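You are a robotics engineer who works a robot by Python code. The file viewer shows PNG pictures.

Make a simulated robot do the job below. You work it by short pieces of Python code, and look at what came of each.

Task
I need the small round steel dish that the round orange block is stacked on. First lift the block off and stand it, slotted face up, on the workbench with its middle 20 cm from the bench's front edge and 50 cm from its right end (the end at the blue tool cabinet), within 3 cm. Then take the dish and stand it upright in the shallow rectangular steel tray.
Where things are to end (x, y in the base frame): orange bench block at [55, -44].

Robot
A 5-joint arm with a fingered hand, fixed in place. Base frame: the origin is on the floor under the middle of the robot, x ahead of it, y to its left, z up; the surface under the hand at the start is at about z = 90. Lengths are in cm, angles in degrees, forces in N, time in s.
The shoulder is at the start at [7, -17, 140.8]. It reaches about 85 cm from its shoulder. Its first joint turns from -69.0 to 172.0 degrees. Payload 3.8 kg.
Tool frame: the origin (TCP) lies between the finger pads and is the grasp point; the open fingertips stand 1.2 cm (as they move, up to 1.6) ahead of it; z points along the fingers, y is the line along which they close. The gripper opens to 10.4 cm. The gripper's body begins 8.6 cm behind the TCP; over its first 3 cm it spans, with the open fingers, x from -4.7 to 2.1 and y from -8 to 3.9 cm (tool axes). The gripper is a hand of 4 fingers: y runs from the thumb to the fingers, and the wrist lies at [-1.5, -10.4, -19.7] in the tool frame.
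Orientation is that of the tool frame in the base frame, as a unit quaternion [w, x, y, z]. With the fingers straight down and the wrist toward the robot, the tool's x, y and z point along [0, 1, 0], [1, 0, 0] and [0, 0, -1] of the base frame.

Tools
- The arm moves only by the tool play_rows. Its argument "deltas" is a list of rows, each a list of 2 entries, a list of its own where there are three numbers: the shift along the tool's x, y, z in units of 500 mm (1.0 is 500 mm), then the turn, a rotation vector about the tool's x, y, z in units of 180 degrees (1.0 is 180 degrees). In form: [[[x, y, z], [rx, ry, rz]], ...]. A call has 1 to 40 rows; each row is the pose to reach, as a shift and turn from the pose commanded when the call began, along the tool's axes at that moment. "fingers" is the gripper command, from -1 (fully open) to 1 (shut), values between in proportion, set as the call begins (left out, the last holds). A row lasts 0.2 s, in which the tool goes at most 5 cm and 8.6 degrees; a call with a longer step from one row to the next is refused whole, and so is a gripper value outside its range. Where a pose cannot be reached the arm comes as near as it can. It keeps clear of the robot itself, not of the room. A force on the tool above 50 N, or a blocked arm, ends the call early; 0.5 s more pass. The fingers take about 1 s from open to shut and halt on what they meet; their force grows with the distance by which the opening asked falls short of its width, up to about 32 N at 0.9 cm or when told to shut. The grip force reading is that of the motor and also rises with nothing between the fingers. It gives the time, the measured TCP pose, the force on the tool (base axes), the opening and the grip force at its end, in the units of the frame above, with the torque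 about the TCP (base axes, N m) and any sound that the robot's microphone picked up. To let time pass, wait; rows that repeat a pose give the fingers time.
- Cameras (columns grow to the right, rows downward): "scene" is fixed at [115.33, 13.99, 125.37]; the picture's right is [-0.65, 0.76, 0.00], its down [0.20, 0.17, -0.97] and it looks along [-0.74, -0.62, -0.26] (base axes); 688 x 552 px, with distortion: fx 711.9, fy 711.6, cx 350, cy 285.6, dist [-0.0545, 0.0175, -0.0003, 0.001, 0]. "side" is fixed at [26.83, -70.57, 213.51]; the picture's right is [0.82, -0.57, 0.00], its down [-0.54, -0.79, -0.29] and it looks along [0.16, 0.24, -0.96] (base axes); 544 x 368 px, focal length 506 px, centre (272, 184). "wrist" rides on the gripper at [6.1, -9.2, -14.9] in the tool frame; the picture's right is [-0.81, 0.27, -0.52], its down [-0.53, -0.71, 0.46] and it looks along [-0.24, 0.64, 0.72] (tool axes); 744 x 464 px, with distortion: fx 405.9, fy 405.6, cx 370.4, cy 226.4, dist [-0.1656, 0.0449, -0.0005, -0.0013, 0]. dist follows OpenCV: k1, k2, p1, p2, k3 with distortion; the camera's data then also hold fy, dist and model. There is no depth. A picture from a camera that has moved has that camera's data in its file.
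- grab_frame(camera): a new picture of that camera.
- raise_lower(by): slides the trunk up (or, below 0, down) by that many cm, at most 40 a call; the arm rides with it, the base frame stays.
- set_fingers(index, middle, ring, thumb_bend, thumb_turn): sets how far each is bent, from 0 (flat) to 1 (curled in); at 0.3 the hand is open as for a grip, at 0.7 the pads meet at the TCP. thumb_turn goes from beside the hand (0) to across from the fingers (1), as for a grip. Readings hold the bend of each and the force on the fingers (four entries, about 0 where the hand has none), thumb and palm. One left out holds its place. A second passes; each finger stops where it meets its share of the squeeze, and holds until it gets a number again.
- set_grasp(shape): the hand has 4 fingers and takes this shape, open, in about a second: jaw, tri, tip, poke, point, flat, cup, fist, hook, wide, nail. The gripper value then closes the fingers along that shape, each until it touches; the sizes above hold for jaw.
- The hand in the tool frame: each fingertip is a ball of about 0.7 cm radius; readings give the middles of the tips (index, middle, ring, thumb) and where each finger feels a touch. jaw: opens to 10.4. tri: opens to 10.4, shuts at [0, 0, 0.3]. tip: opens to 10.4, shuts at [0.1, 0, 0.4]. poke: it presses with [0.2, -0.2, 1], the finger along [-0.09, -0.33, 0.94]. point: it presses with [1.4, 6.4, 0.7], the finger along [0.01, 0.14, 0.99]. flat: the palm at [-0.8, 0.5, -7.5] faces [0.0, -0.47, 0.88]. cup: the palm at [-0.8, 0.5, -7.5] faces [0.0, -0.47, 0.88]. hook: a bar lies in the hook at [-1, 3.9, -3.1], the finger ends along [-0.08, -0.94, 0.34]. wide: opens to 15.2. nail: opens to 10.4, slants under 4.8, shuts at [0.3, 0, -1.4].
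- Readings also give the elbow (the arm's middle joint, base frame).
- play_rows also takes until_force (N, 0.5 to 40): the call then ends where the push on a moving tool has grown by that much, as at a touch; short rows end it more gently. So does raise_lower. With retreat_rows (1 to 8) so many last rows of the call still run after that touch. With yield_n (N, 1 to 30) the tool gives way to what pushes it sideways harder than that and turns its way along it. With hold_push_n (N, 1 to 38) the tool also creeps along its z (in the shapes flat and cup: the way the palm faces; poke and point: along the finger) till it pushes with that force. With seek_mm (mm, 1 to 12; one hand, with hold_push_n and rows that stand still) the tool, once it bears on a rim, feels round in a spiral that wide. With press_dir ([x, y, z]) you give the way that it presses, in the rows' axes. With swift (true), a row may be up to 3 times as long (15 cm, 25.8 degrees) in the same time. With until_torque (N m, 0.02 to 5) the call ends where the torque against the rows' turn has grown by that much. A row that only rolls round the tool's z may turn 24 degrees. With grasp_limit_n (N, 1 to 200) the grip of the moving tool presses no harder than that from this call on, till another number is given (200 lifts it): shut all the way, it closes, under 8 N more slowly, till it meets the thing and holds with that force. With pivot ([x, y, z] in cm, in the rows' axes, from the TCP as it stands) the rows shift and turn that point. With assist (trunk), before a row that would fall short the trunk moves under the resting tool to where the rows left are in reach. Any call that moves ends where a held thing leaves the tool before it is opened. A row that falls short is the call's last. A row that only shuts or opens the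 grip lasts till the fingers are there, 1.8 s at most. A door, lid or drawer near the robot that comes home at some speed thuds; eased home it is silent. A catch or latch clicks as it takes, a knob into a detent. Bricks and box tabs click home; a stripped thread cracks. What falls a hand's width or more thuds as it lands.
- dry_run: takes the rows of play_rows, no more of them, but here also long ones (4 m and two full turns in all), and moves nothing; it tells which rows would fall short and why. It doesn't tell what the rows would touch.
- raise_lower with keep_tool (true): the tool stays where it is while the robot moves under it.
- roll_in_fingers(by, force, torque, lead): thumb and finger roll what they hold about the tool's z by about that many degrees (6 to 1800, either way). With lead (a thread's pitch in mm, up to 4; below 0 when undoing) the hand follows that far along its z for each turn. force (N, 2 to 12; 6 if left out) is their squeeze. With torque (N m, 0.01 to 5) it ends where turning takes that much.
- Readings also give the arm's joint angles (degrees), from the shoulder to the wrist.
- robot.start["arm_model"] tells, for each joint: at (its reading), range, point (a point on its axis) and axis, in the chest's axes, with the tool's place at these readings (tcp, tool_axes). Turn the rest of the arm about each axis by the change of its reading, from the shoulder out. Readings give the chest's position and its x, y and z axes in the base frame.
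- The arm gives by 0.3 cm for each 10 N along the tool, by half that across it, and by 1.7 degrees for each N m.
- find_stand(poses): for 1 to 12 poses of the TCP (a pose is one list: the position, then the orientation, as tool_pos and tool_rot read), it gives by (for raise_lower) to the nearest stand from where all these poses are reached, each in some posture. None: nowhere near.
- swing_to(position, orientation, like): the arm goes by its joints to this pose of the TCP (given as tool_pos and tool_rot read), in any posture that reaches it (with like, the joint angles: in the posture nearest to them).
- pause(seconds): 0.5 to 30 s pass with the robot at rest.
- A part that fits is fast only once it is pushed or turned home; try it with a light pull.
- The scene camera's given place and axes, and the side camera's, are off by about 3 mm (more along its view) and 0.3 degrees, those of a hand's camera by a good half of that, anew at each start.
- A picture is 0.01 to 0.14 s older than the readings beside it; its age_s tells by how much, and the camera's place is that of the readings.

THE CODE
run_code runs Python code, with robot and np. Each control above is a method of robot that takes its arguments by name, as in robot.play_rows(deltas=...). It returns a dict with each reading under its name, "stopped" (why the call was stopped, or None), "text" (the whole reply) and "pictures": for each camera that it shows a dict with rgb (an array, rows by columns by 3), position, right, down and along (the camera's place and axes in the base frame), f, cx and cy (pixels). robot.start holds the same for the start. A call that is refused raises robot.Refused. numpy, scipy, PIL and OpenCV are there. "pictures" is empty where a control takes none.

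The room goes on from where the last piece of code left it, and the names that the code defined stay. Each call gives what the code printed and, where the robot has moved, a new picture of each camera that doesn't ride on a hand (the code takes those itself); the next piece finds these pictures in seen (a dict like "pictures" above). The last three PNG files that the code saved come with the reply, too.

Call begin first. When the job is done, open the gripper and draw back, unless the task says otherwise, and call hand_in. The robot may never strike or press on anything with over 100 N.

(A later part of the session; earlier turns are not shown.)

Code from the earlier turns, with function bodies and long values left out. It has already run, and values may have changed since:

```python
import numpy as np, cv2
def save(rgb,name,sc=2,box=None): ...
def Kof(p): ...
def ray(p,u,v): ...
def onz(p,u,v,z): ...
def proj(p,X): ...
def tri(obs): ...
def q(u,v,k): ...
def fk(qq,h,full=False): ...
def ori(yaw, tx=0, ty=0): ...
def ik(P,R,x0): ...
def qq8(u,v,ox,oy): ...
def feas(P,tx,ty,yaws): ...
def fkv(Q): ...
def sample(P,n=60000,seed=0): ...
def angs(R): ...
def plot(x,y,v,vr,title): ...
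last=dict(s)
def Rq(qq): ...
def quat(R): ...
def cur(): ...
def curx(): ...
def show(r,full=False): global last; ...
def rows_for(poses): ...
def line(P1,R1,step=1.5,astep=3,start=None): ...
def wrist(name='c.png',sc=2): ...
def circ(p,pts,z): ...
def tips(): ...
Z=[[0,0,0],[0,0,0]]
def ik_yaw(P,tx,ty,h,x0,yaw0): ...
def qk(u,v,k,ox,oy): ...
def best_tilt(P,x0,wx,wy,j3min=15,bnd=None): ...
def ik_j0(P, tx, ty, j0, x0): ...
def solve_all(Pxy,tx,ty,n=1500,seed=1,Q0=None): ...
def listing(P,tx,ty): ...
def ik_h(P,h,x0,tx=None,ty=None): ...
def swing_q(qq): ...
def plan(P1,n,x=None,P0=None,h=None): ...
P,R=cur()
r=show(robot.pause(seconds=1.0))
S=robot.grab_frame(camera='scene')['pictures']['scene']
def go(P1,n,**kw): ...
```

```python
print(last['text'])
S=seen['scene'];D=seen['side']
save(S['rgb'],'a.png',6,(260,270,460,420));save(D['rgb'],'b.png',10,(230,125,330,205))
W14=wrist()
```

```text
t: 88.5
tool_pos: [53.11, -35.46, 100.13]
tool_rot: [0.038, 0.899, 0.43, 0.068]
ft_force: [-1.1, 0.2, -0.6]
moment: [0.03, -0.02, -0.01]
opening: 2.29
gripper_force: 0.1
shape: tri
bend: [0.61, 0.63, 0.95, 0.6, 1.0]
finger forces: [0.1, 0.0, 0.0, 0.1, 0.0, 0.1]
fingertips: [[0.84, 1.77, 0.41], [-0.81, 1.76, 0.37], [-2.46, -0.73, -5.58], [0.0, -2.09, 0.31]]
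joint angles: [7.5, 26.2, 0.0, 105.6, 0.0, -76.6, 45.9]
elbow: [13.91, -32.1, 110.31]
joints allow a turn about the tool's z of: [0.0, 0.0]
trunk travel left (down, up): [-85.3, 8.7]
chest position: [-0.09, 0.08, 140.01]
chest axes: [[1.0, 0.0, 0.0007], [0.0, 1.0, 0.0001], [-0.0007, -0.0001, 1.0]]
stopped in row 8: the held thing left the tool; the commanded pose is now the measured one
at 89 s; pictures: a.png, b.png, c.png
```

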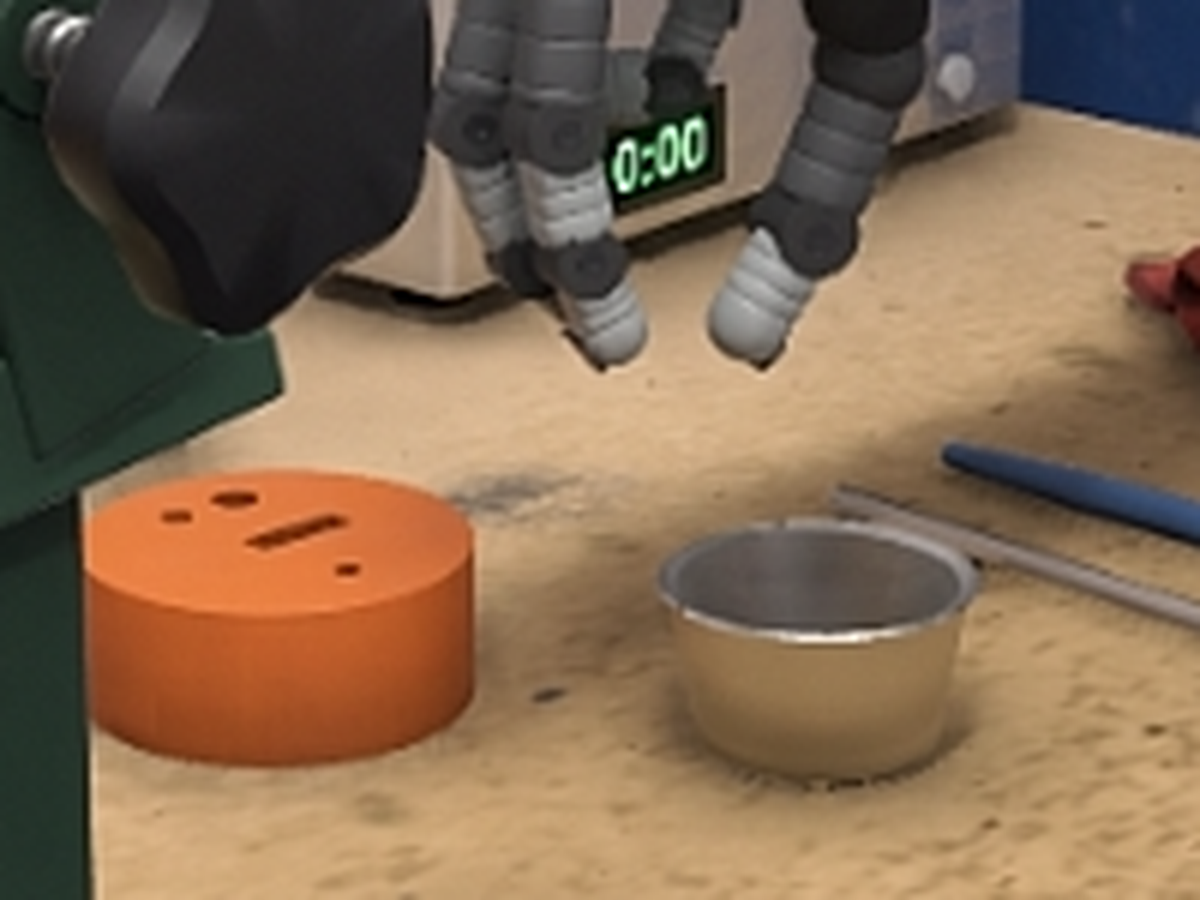

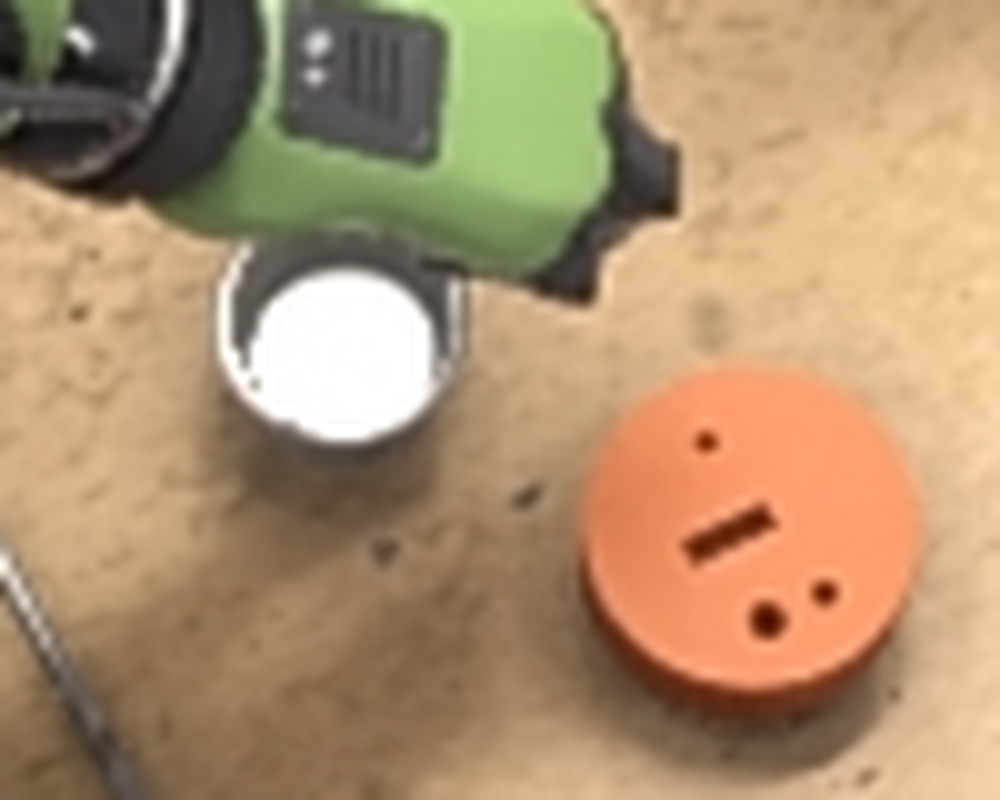

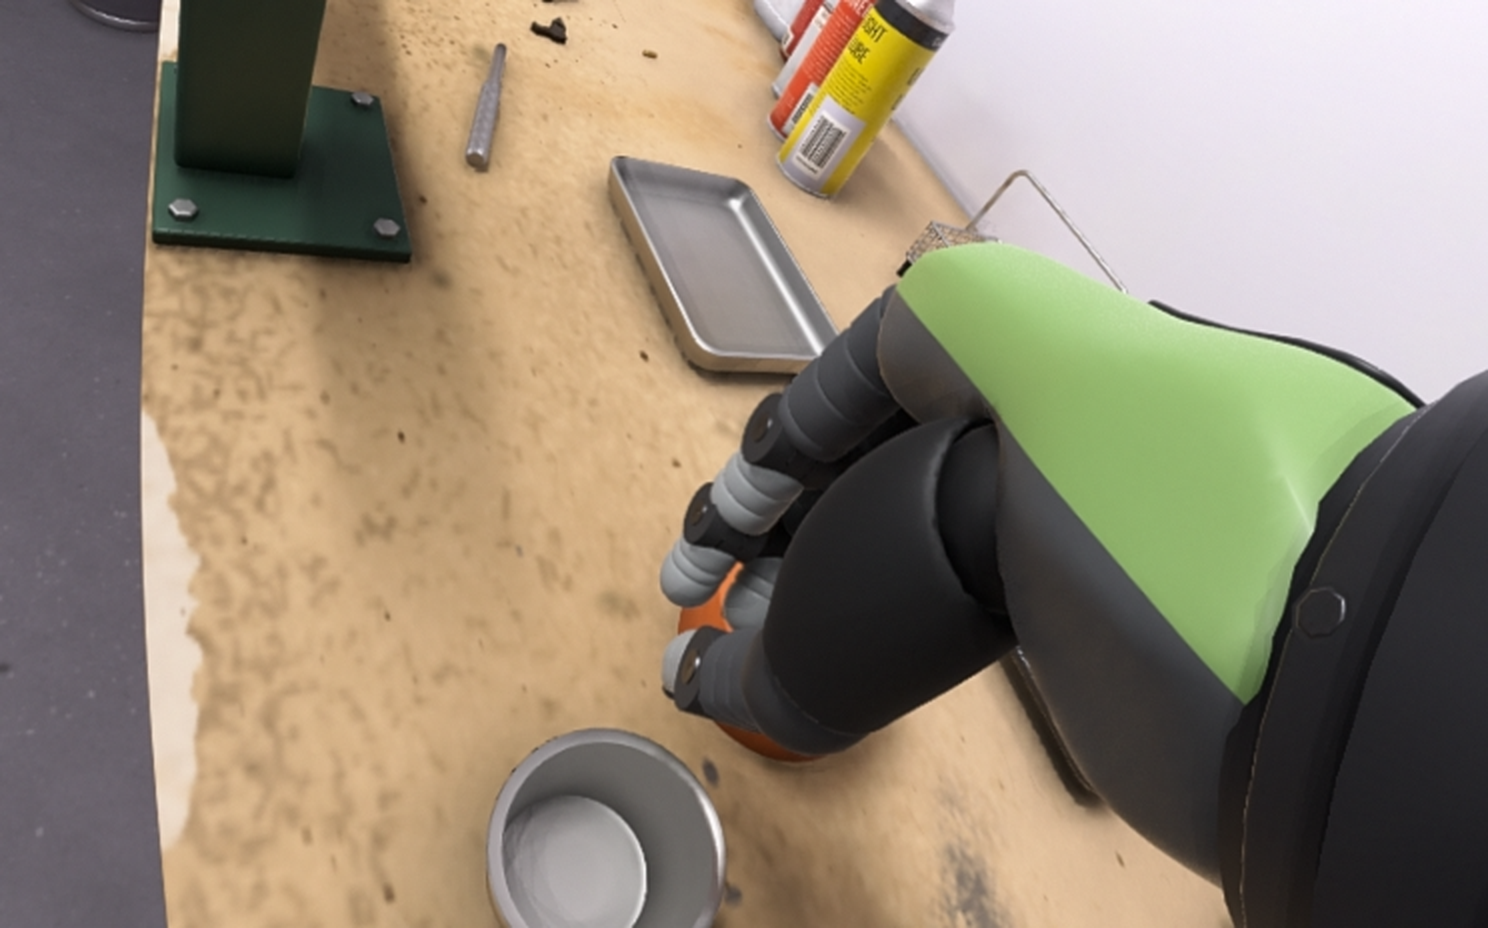

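```python
cW=circ(W14,[q(u,v,2) for u,v in [(603,729),(487,850),(726,858),(520,765),(690,768),(500,920),(712,922)]],93.55);print('W14',cW)
print('side',circ(D,[qk(u,v,10,230,125) for u,v in [(213,320),(470,320),(342,449),(251,411),(433,411),(235,245)]],93.55))
print('scene',circ(S,[qk(u,v,6,260,270) for u,v in [(657,577),(982,583),(820,519),(822,644),(702,537),(942,543),(702,620),(942,625)]],93.55))
r=show(robot.play_rows(deltas=[Z]*4,fingers=-0.65))
DC=cW[0][:2]+[0.08,0]
# back over the dish, in the attitude used before
go((DC[0]-0.05,DC[1],97.0),8)
print(tips())
W15=wrist()
```

```text
W14 (array([ 49.42, -33.93,   3.27]), array([-0.01, -0.03, -0.01, -0.03,  0.05,  0.07, -0.04]))
side (array([ 49.56, -33.81,   3.3 ]), array([-0.08, -0.05,  0.07, -0.04,  0.01,  0.09]))
scene (array([ 49.62, -34.25,   3.36]), array([-0.05, -0.09,  0.1 ,  0.11, -0.03, -0.01, -0.04, -0.01]))
t 90.7 stop None P [ 53.24 -35.52 100.19] ang [-39.2   7.3   5. ] F [0.7, 0.3, 1.4] M [-0.01, 0.0, 0.0] open 8.73 gf 0.0 h 140.14 q [  7.6  26.3 105.5 -76.5  45.9]
end [ -1.47  26.55 109.55 -70.47  46.47 -35.22   0.     9.2  -32.11 109.72] maxerr 1.3938026583851408e-10
t 92.6 stop None P [ 49.37 -33.84  96.98] ang [-35.2   7.4   5. ] F [0.9, -0.7, 0.2] M [0.02, -0.03, 0.0] open 8.73 gf 0.0 h 140.14 q [ -1.4  26.5 109.7 -70.9  46.3]
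[0.0, 0.0, 0.1, 0.1, 0.0, 0.0] [9.33, -32.03, 109.53]
[[ 53.95 -35.93  97.33]
 [ 52.99 -37.31  97.19]
 [ 46.46 -35.45 102.1 ]
 [ 45.31 -30.93  96.02]]
at 93 s; pictures: scene, side, c.png
```

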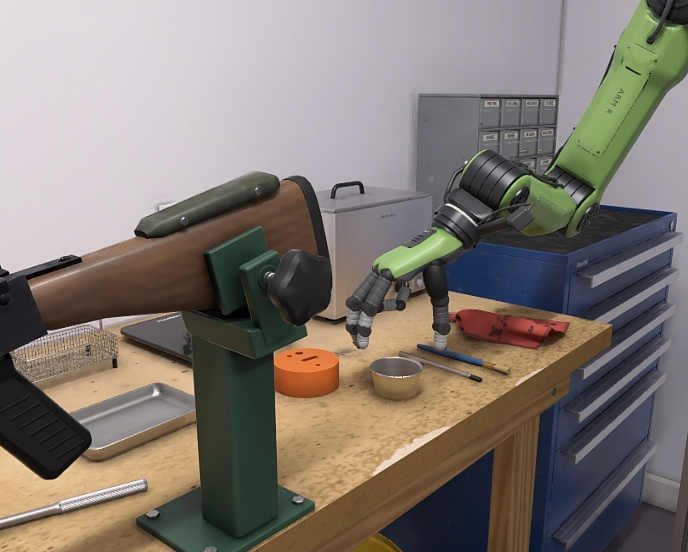

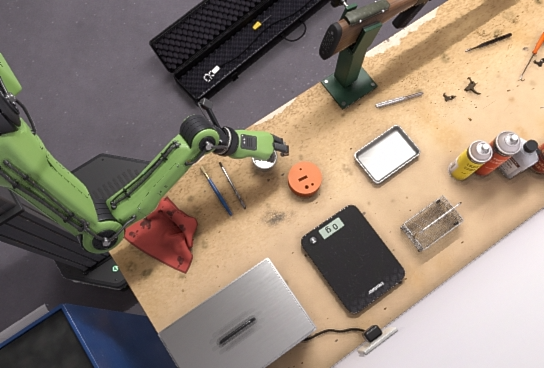

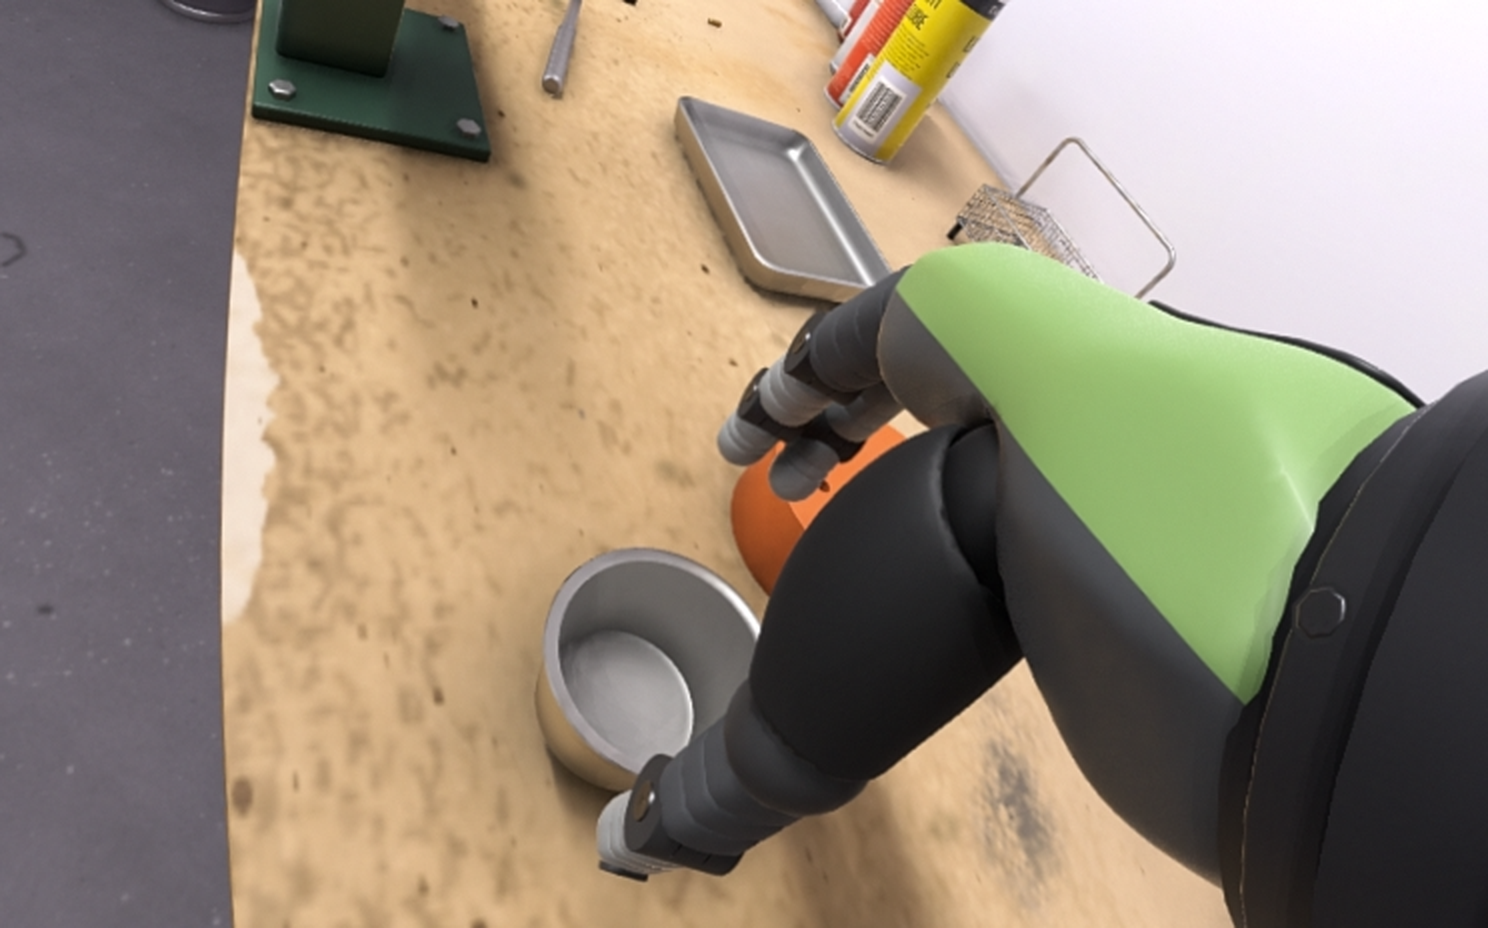

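```python
print('W15',circ(W15,[q(u,v,2) for u,v in [(637,548),(543,645),(759,622),(635,773),(572,572),(710,568),(568,722)]],93.55))
r=show(robot.raise_lower(by=-4.8,until_force=3));print(tips(),r['finger forces'])
if not r['stopped']:
    r=show(robot.play_rows(deltas=[Z]*10,fingers=1,grasp_limit_n=4));print(r['finger forces'],r['fingertips'],r.get('touch'))
    r=show(robot.play_rows(deltas=[Z]*5,fingers=1,grasp_limit_n=12));print(r['finger forces'],r['fingertips'],r.get('touch'));print(tips())
S=robot.grab_frame(camera='scene')['pictures']['scene'];save(S['rgb'],'a.png',6,(310,290,480,420))
W16=wrist()
```

```text
W15 (array([ 49.56, -34.  ,   3.29]), array([-0.04,  0.  , -0.01, -0.03,  0.  ,  0.04,  0.03]))
t 96.1 stop None P [ 49.37 -33.86  92.14] ang [-35.2   7.4   5. ] F [-0.5, 0.6, -0.3] M [0.0, 0.02, 0.02] open 8.73 gf 0.1 h 135.47 q [ -1.6  26.4 109.5 -70.5  46.4]
[[ 53.95 -35.95  92.49]
 [ 52.99 -37.33  92.35]
 [ 46.46 -35.47  97.26]
 [ 45.31 -30.95  91.18]] [0.1, 0.0, 0.0, 0.0, 0.1, 0.0]
t 99.9 stop None P [ 49.37 -33.88  92.11] ang [-35.2   7.4   5. ] F [0.7, -0.1, -0.6] M [0.02, 0.0, 0.02] open 5.17 gf 4.4 h 135.47 q [ -1.6  26.4 109.5 -70.5  46.4]
[1.8, 2.4, 0.1, 0.0, 4.2, 0.0] [[0.94, 2.79, 0.44], [-0.86, 2.9, 0.41], [-2.6, -0.44, -6.32], [-0.06, -3.95, 0.31]] [[0.83, 2.36, 0.2], [-0.66, 2.41, 0.17], None, [-0.06, -3.39, 0.15]]
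t 101.0 stop None P [ 49.37 -33.88  92.11] ang [-35.2   7.4   5. ] F [-0.6, 0.6, -0.2] M [-0.05, -0.03, 0.0] open 4.81 gf 12.3 h 135.47 q [ -1.6  26.4 109.5 -70.5  46.4]
[5.7, 5.8, 0.1, 0.1, 12.0, 0.0] [[0.9, 2.7, 0.48], [-0.93, 2.83, 0.37], [-2.46, -0.28, -6.55], [0.1, -3.71, 0.32]] [[0.76, 2.3, 0.22], [-0.85, 2.28, 0.29], None, [0.01, -3.15, 0.15]]
[[ 52.14 -34.69  92.06]
 [ 51.19 -36.26  92.03]
 [ 46.74 -35.72  98.33]
 [ 46.47 -31.68  91.33]]
at 101 s; pictures: scene, side, a.png, c.png
```

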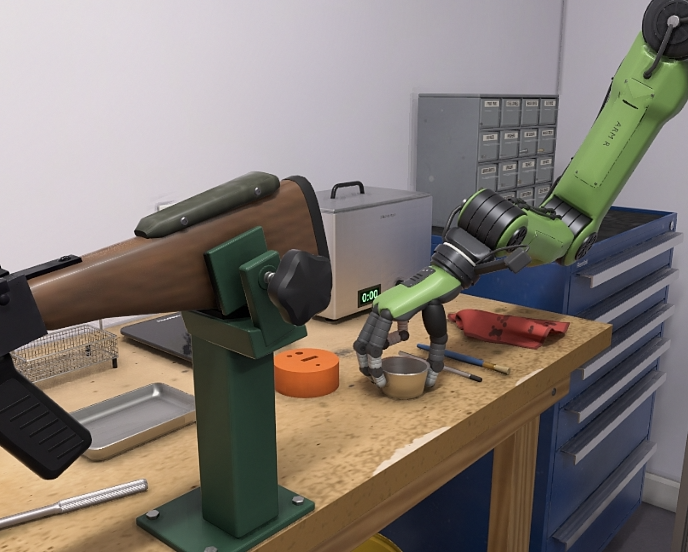

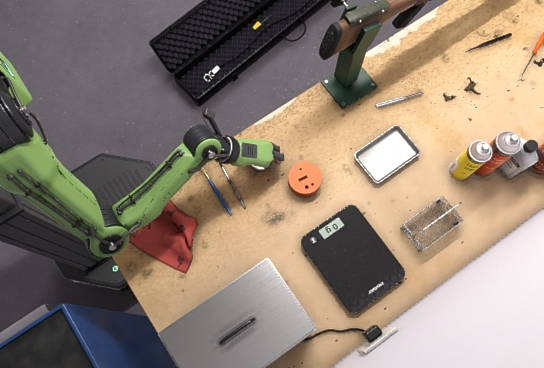

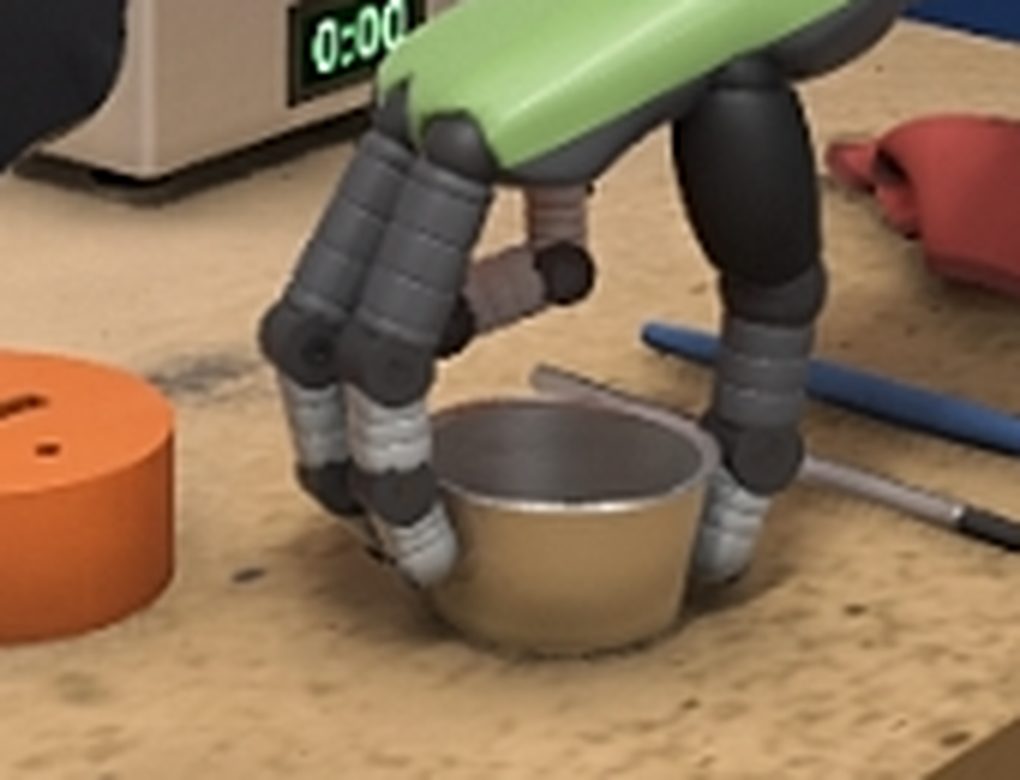

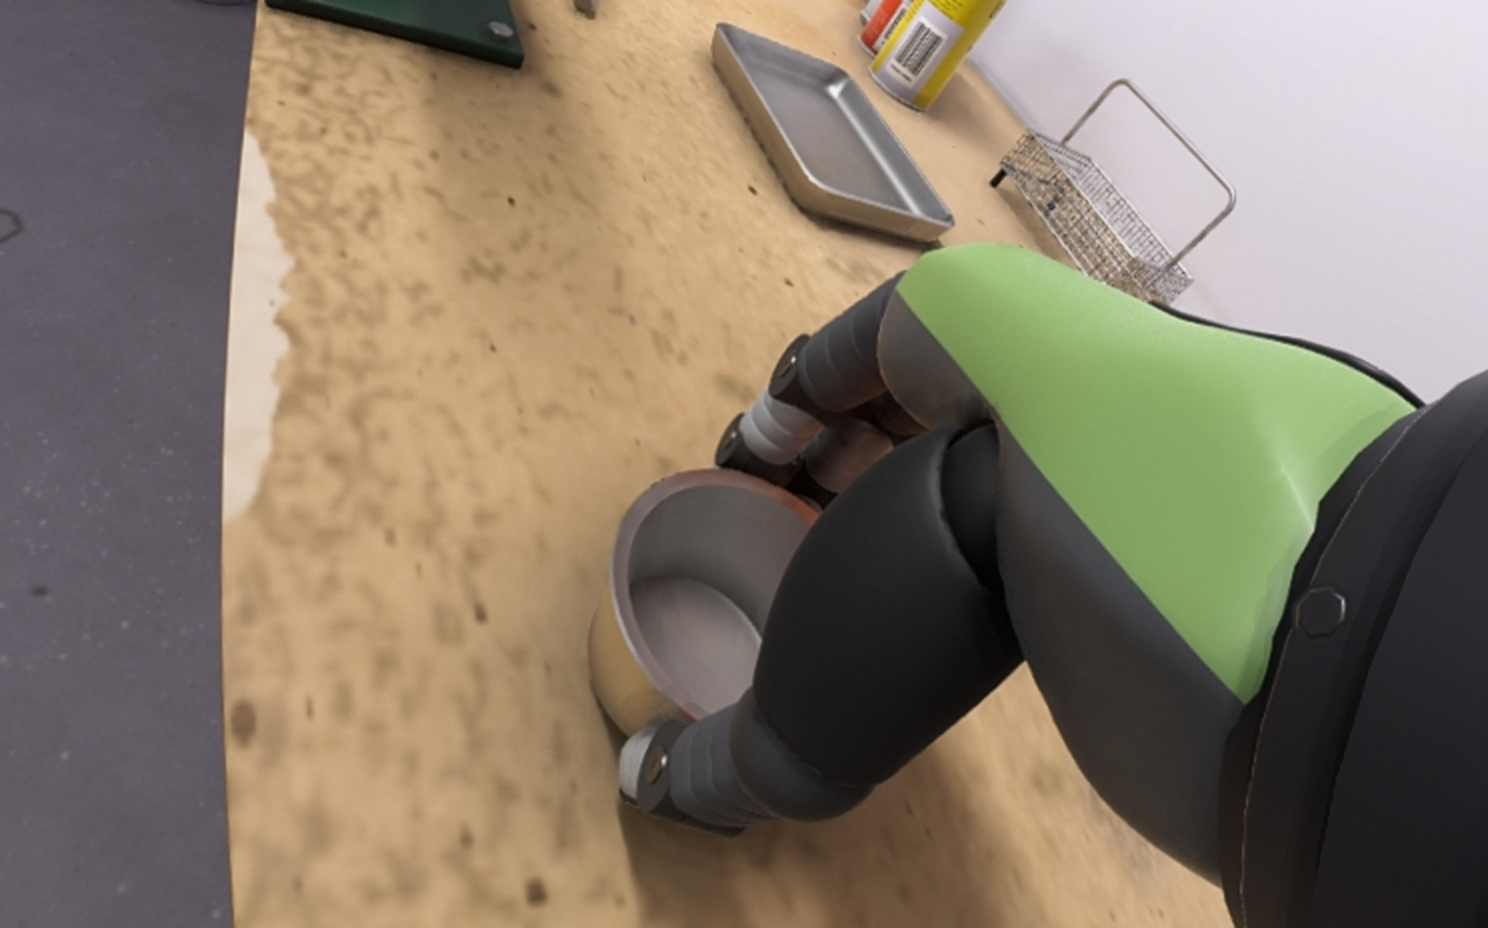

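```python
r=show(robot.raise_lower(by=3.0,until_force=8))
r=show(robot.pause(seconds=3.0));print(r['mean force'],r['finger forces'],r['fingertips'],r['touch'])
Wa=wrist('b.png')
assert r['gripper_force']>9 and not r['stopped']
go((57,-34.5,95.1),22)
print(last['fingertips'],last['touch'])
Wb=wrist()
```

```text
t 103.5 stop None P [ 49.49 -33.85  95.09] ang [-35.2   7.4   4.7] F [-0.3, 0.4, -0.1] M [0.02, 0.01, 0.01] open 4.76 gf 12.2 h 137.9 q [ -1.3  26.5 110.1 -71.3  46.3]
t 106.5 stop None P [ 49.49 -33.86  95.11] ang [-35.2   7.4   4.7] F [-0.4, -0.5, -0.3] M [0.04, 0.07, 0.01] open 4.78 gf 11.4 h 137.91 q [ -1.3  26.5 110.1 -71.3  46.3]
[-0.03, -0.02, -0.27] [5.6, 6.5, 0.0, 0.0, 12.3, 0.1] [[0.9, 2.7, 0.48], [-0.93, 2.83, 0.37], [-2.46, -0.28, -6.55], [0.01, -3.74, 0.25]] [[0.79, 2.36, 0.15], [-0.82, 2.25, 0.25], None, [-0.1, -3.21, 0.14]]
end [ 12.08  22.05  94.53 -67.33  38.51 -34.01   0.    16.51 -29.68 107.77] maxerr 2.8988268781359607e-12
t 111.3 stop None P [ 56.93 -34.43  95.12] ang [-34.1   7.6   5.2] F [-1.0, -0.3, 0.0] M [0.01, -0.01, 0.0] open 4.78 gf 12.1 h 137.91 q [ 11.7  22.1  95.  -67.2  38.7]
[5.6, 6.5, 0.0, 0.0, 12.3, 0.0] [16.2, -29.62, 107.58]
[[0.9, 2.7, 0.48], [-0.93, 2.83, 0.37], [-2.46, -0.28, -6.55], [0.01, -3.74, 0.25]] [[0.79, 2.33, 0.2], [-0.82, 2.25, 0.26], None, [-0.12, -3.22, 0.19]]
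at 111 s; pictures: scene, side, b.png, c.png
```

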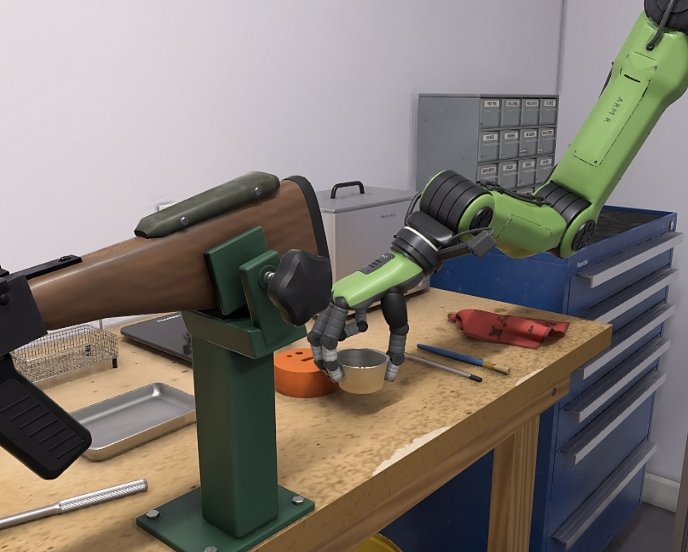

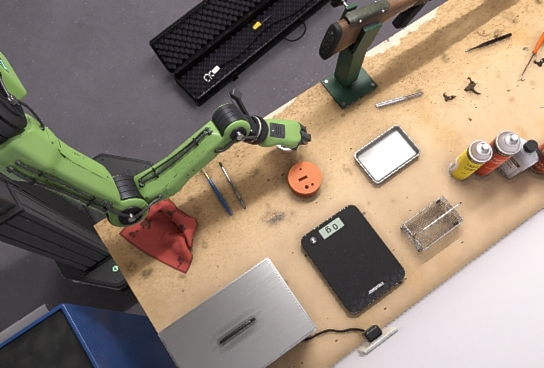

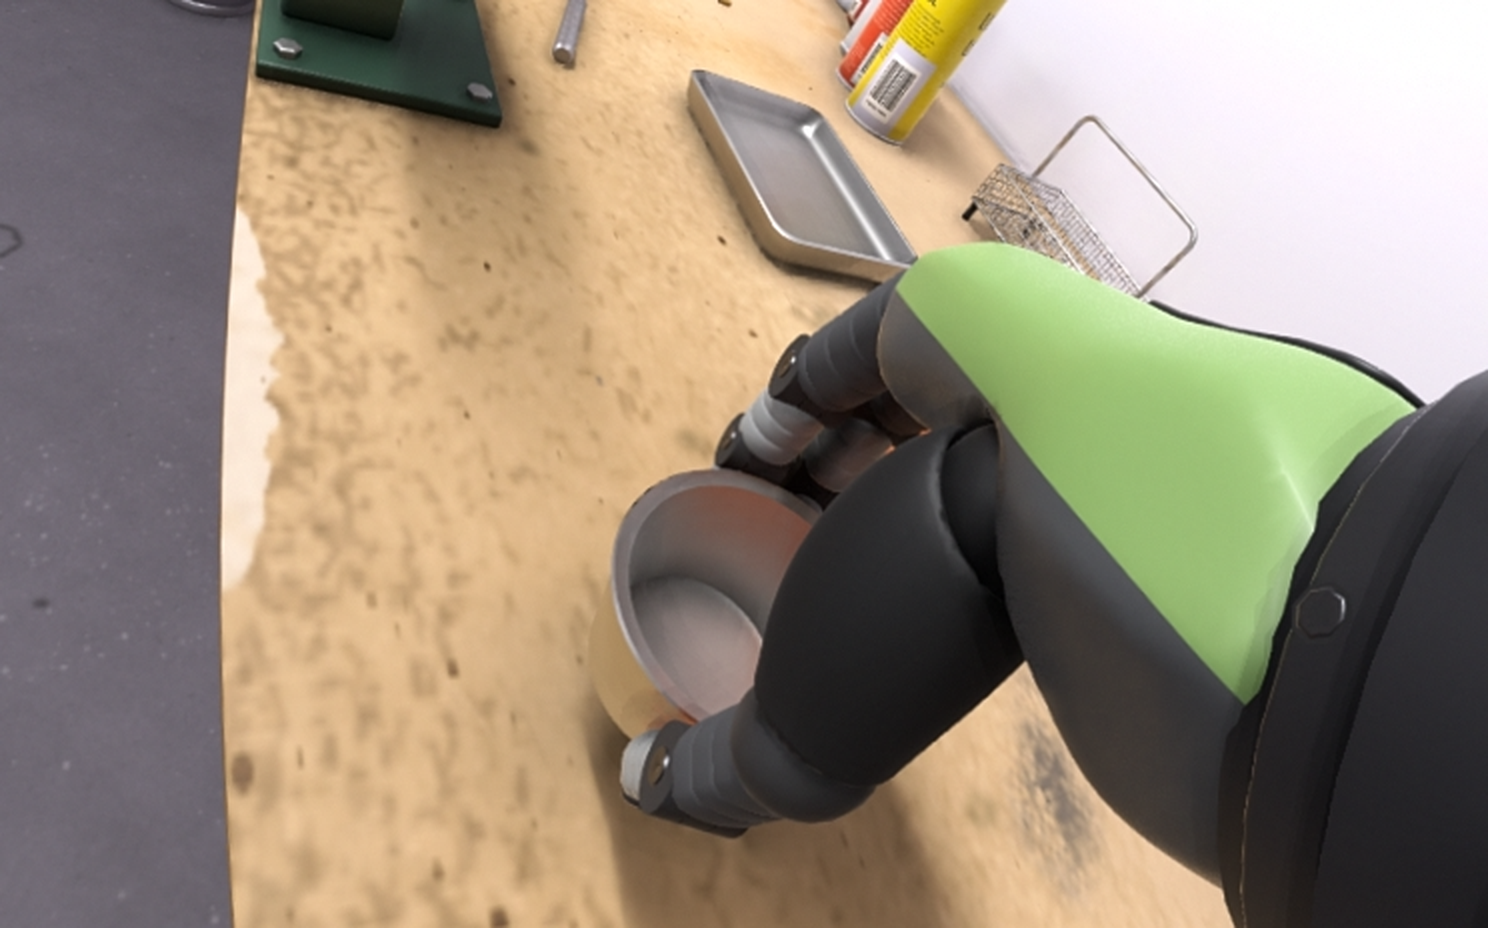

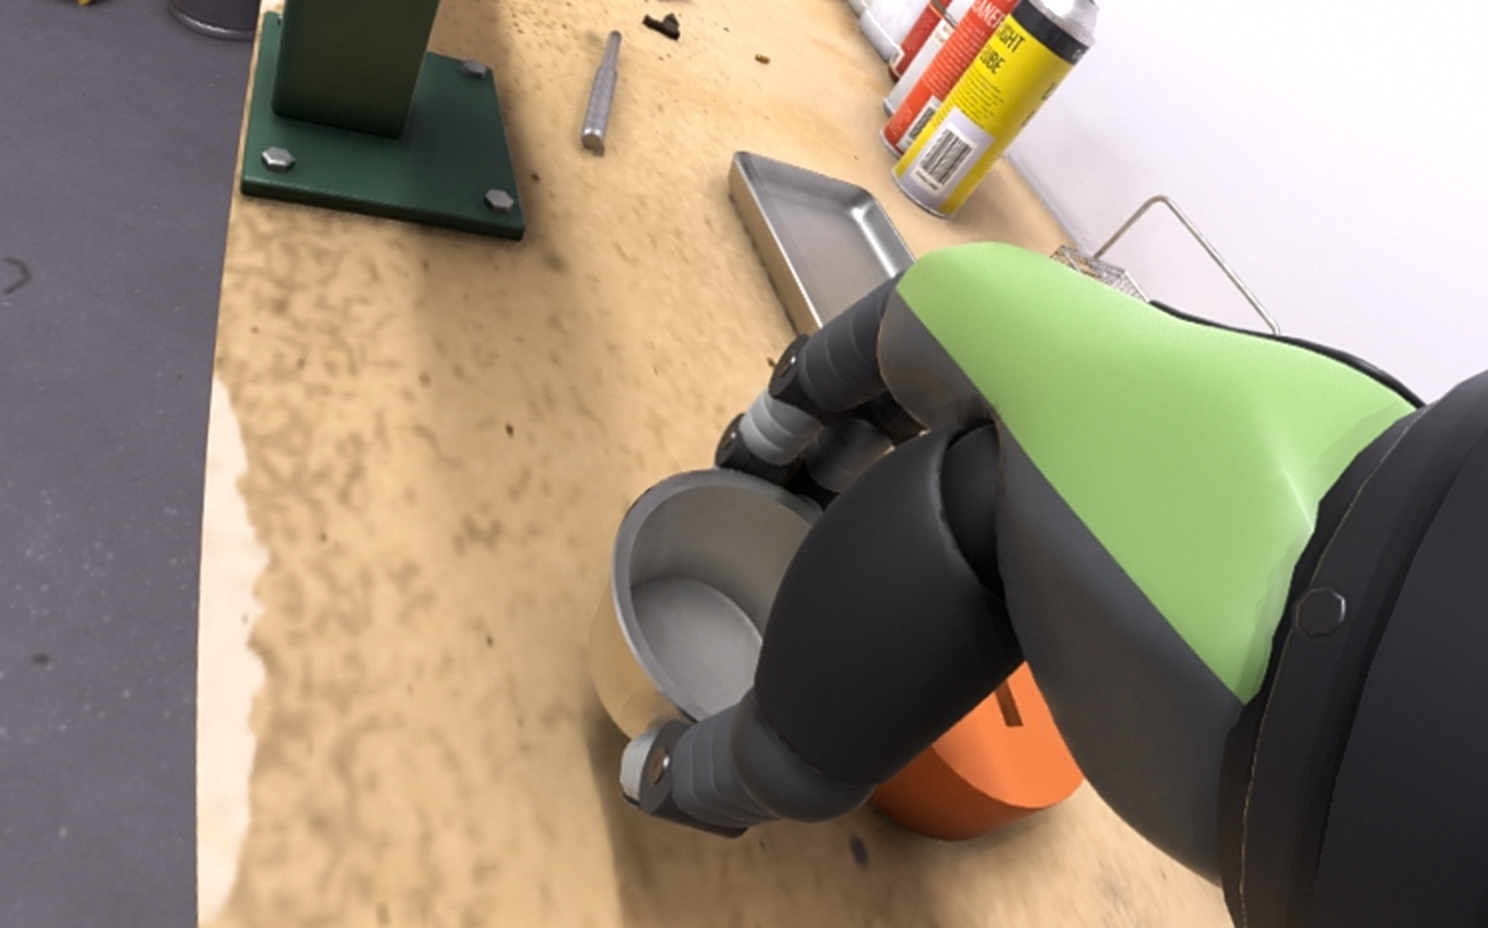

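```python
def trunk_to(z,f=6):
    r=show(robot.raise_lower(by=round(z-cur()[0][2],2),until_force=f))
    if r['stopped']: raise RuntimeError(r['stopped'])
go((63,-38.5,95.5),16)
go((67,-42.5,97.3),14)
trunk_to(94.9)
go((69,-45,97.4),9)
trunk_to(94.9)
go((70.5,-46.5,97.4),8)
trunk_to(94.9)
print(last['fingertips'],last['touch'])
Wb=wrist()
```

```text
end [ 24.25  22.16  76.5  -61.6   36.33 -36.89   0.    22.64 -29.74 110.47] maxerr 7.096600631988458e-12
t 115.0 stop None P [ 62.96 -38.56  95.52] ang [-36.8   7.6   4.8] F [0.2, 1.5, 0.2] M [-0.01, -0.03, 0.0] open 4.78 gf 12.3 h 137.91 q [ 24.2  22.2  76.5 -61.6  36.2]
[5.4, 6.7, 0.1, 0.0, 12.4, 0.0] [22.7, -29.62, 110.36]
end [ 34.85  23.28  61.5  -57.34  34.5  -39.74   0.    27.27 -30.35 114.02] maxerr 1.230286794777631e-10
t 118.2 stop None P [ 67.   -42.51  97.23] ang [-39.4   7.5   4.9] F [-1.0, 0.3, -0.3] M [0.03, 0.01, 0.02] open 4.72 gf 12.1 h 137.91 q [ 34.8  23.2  61.5 -57.2  34.2]
[6.0, 6.5, 0.0, 0.0, 12.5, 0.0] [27.24, -30.23, 114.22]
t 120.1 stop None P [ 66.94 -42.43  94.88] ang [-39.4   7.5   4.9] F [0.4, -0.2, -0.8] M [0.01, -0.02, -0.02] open 4.69 gf 11.4 h 136.08 q [ 34.8  23.1  60.7 -56.4  34.2]
end [ 41.74  24.22  52.5  -55.13  32.84 -41.29   0.    29.85 -30.86 114.96] maxerr 6.966115893676885e-11
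t 122.4 stop None P [ 69.07 -45.08  97.49] ang [-41.6   7.3   5.4] F [0.1, -0.2, -0.2] M [0.03, 0.04, 0.01] open 4.73 gf 12.2 h 136.08 q [ 42.1  24.2  52.1 -55.1  33.2]
[6.8, 6.5, 0.0, 0.0, 12.9, 0.1] [30.04, -30.59, 115.27]
t 124.7 stop None P [ 69.04 -45.17  94.66] ang [-41.8   7.4   5.3] F [0.1, 0.2, -0.3] M [0.03, -0.03, 0.04] open 4.73 gf 11.9 h 133.19 q [ 42.   24.3  52.5 -55.5  33.2]
end [ 47.54  24.91  47.3  -55.43  30.9  -42.02   0.    31.74 -31.23 114.61] maxerr 1.5526343044732203e-10
t 126.7 stop None P [ 70.47 -46.43  97.47] ang [-42.1   7.5   5.1] F [0.8, -0.7, -0.3] M [0.0, -0.01, 0.01] open 4.73 gf 11.3 h 133.2 q [ 47.4  24.9  47.8 -55.8  31. ]
[6.6, 6.6, 0.0, 0.1, 13.0, 0.0] [31.81, -31.13, 114.7]
t 128.9 stop None P [ 70.43 -46.48  94.89] ang [-42.1   7.4   5. ] F [-0.2, -1.2, -0.1] M [0.01, -0.02, -0.02] open 4.73 gf 11.4 h 130.84 q [ 47.5  24.9  47.2 -55.3  30.9]
[[0.8, 2.71, 0.49], [-0.93, 2.83, 0.37], [-2.46, -0.28, -6.55], [0.02, -3.71, 0.26]] [[0.76, 2.25, 0.24], [-0.75, 2.34, 0.25], None, [-0.05, -3.13, 0.24]]
at 129 s; pictures: scene, side, c.png
```

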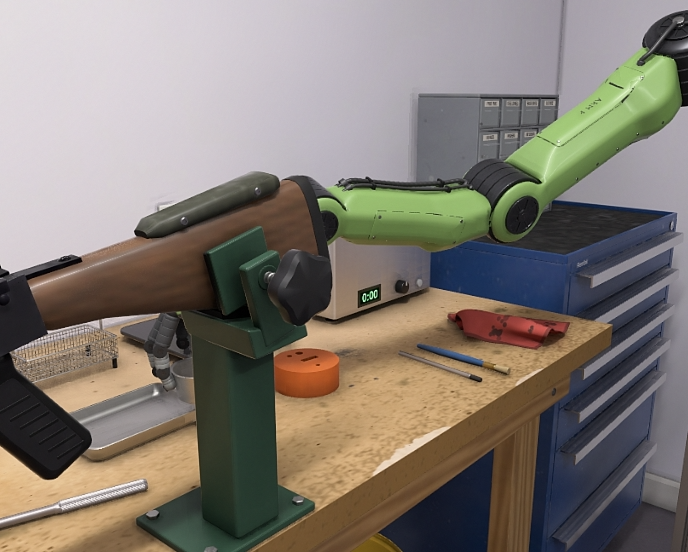

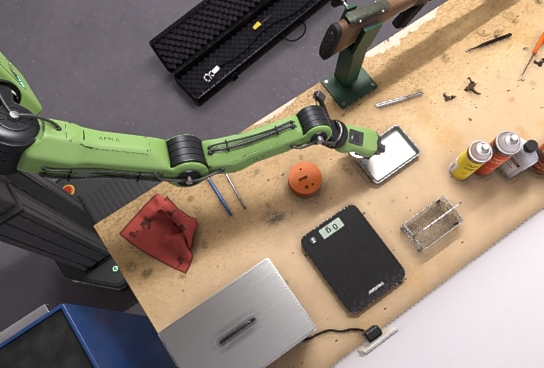

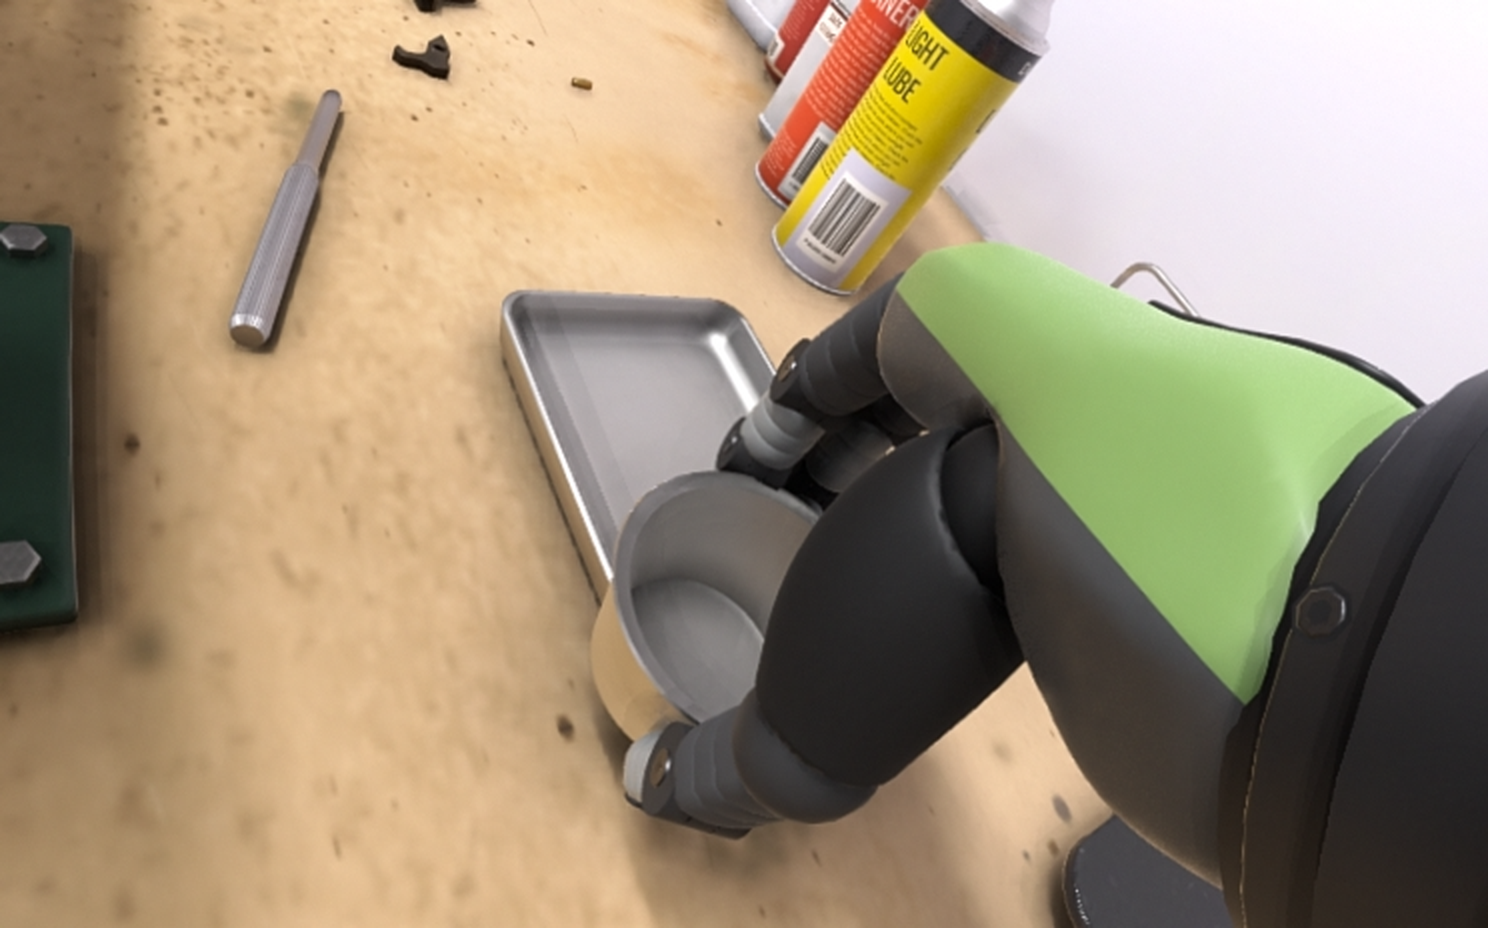

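```python
print('tray left rim',[onz(Wb,*q(u,v,2),91.7) for u,v in [(503,315),(555,450),(608,578),(600,292),(765,355)]])
for P in [(71.6,-47.7),(72.6,-48.7),(73.4,-49.5),(74.0,-50.1)]:
    go((*P,97.6),8)
    trunk_to(94.9)
print(last['fingertips'],last['touch'],last['chest position'][2]-cur()[0][2])
Wc=wrist()
```

```text
tray left rim [array([ 82.48, -45.59,  91.7 ]), array([ 77.25, -45.65,  91.7 ]), array([ 73.12, -45.74,  91.7 ]), array([ 83.76, -49.5 ,  91.7 ]), array([ 80.92, -55.43,  91.7 ])]
end [ 52.61  25.5   42.62 -55.42  28.87 -42.31   0.    33.17 -31.55 114.6 ] maxerr 1.1776433577211426e-10
t 130.9 stop None P [ 71.76 -47.74  97.72] ang [-42.2   7.5   5. ] F [0.5, -0.7, -0.1] M [-0.03, 0.01, -0.01] open 4.73 gf 11.9 h 130.84 q [ 52.7  25.4  42.6 -55.4  28.6]
[6.6, 6.7, 0.1, 0.0, 12.8, 0.0] [33.4, -31.5, 114.42]
t 133.4 stop None P [ 71.6  -47.67  94.91] ang [-42.2   7.6   4.9] F [0.0, -0.2, 0.3] M [0.0, -0.02, 0.01] open 4.73 gf 11.9 h 127.89 q [ 52.6  25.5  43.1 -55.8  28.7]
end [ 57.96  26.03  38.11 -55.69  26.38 -42.16   0.    34.45 -31.83 114.24] maxerr 2.917541370707692e-11
t 135.3 stop None P [ 72.81 -48.78  97.47] ang [-42.    7.6   4.9] F [0.2, 0.6, -0.5] M [0.01, 0.01, 0.03] open 4.71 gf 12.1 h 127.89 q [ 58.2  26.   37.6 -55.3  26.2]
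[6.7, 5.6, 0.0, 0.1, 12.5, 0.1] [34.37, -31.81, 114.43]
t 137.6 stop None P [ 72.66 -48.54  94.88] ang [-42.    7.6   5. ] F [-1.2, 1.1, 0.0] M [0.0, 0.02, 0.02] open 4.73 gf 12.0 h 125.4 q [ 58.   26.   37.9 -55.5  26.3]
end [ 63.14  26.43  32.96 -55.05  23.67 -41.56   0.    35.48 -32.04 114.32] maxerr 1.754125101139642e-11
t 139.5 stop None P [ 73.27 -49.56  97.62] ang [-41.5   7.6   5. ] F [0.0, 0.0, -0.5] M [0.01, 0.01, -0.01] open 4.69 gf 11.8 h 125.41 q [ 63.6  26.5  32.2 -54.7  23.4]
[6.6, 6.0, 0.0, 0.0, 12.7, 0.0] [35.37, -32.09, 114.72]
t 141.7 stop None P [ 73.6  -49.61  95.05] ang [-41.5   7.5   5.2] F [0.2, -0.5, -0.8] M [0.0, 0.02, -0.01] open 4.69 gf 11.9 h 122.68 q [ 63.8  26.5  31.6 -54.3  23.4]
end [ 68.19  26.81  28.47 -54.92  20.84 -40.7    0.    36.25 -32.24 114.19] maxerr 1.5556100515566393e-13
t 143.6 stop None P [ 73.88 -50.2   97.49] ang [-40.7   7.3   4.9] F [0.8, -1.0, 0.0] M [0.0, -0.03, 0.03] open 4.69 gf 11.9 h 122.68 q [ 67.7  26.8  29.1 -55.3  20.8]
[6.7, 6.1, 0.0, 0.1, 12.7, 0.1] [36.15, -32.56, 114.17]
t 146.0 stop None P [ 73.77 -50.06  94.84] ang [-40.7   7.3   4.9] F [0.1, 0.4, -0.2] M [0.01, 0.01, -0.01] open 4.79 gf 11.9 h 119.94 q [ 67.8  26.8  29.6 -55.9  20.8]
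[[0.78, 2.65, 0.4], [-0.83, 2.66, 0.34], [-2.46, -0.28, -6.55], [0.04, -3.78, 0.34]] [[0.68, 2.31, 0.22], [-0.8, 2.38, 0.29], None, [0.0, -3.32, 0.21]] 25.099999999999994
at 146 s; pictures: scene, side, c.png
```

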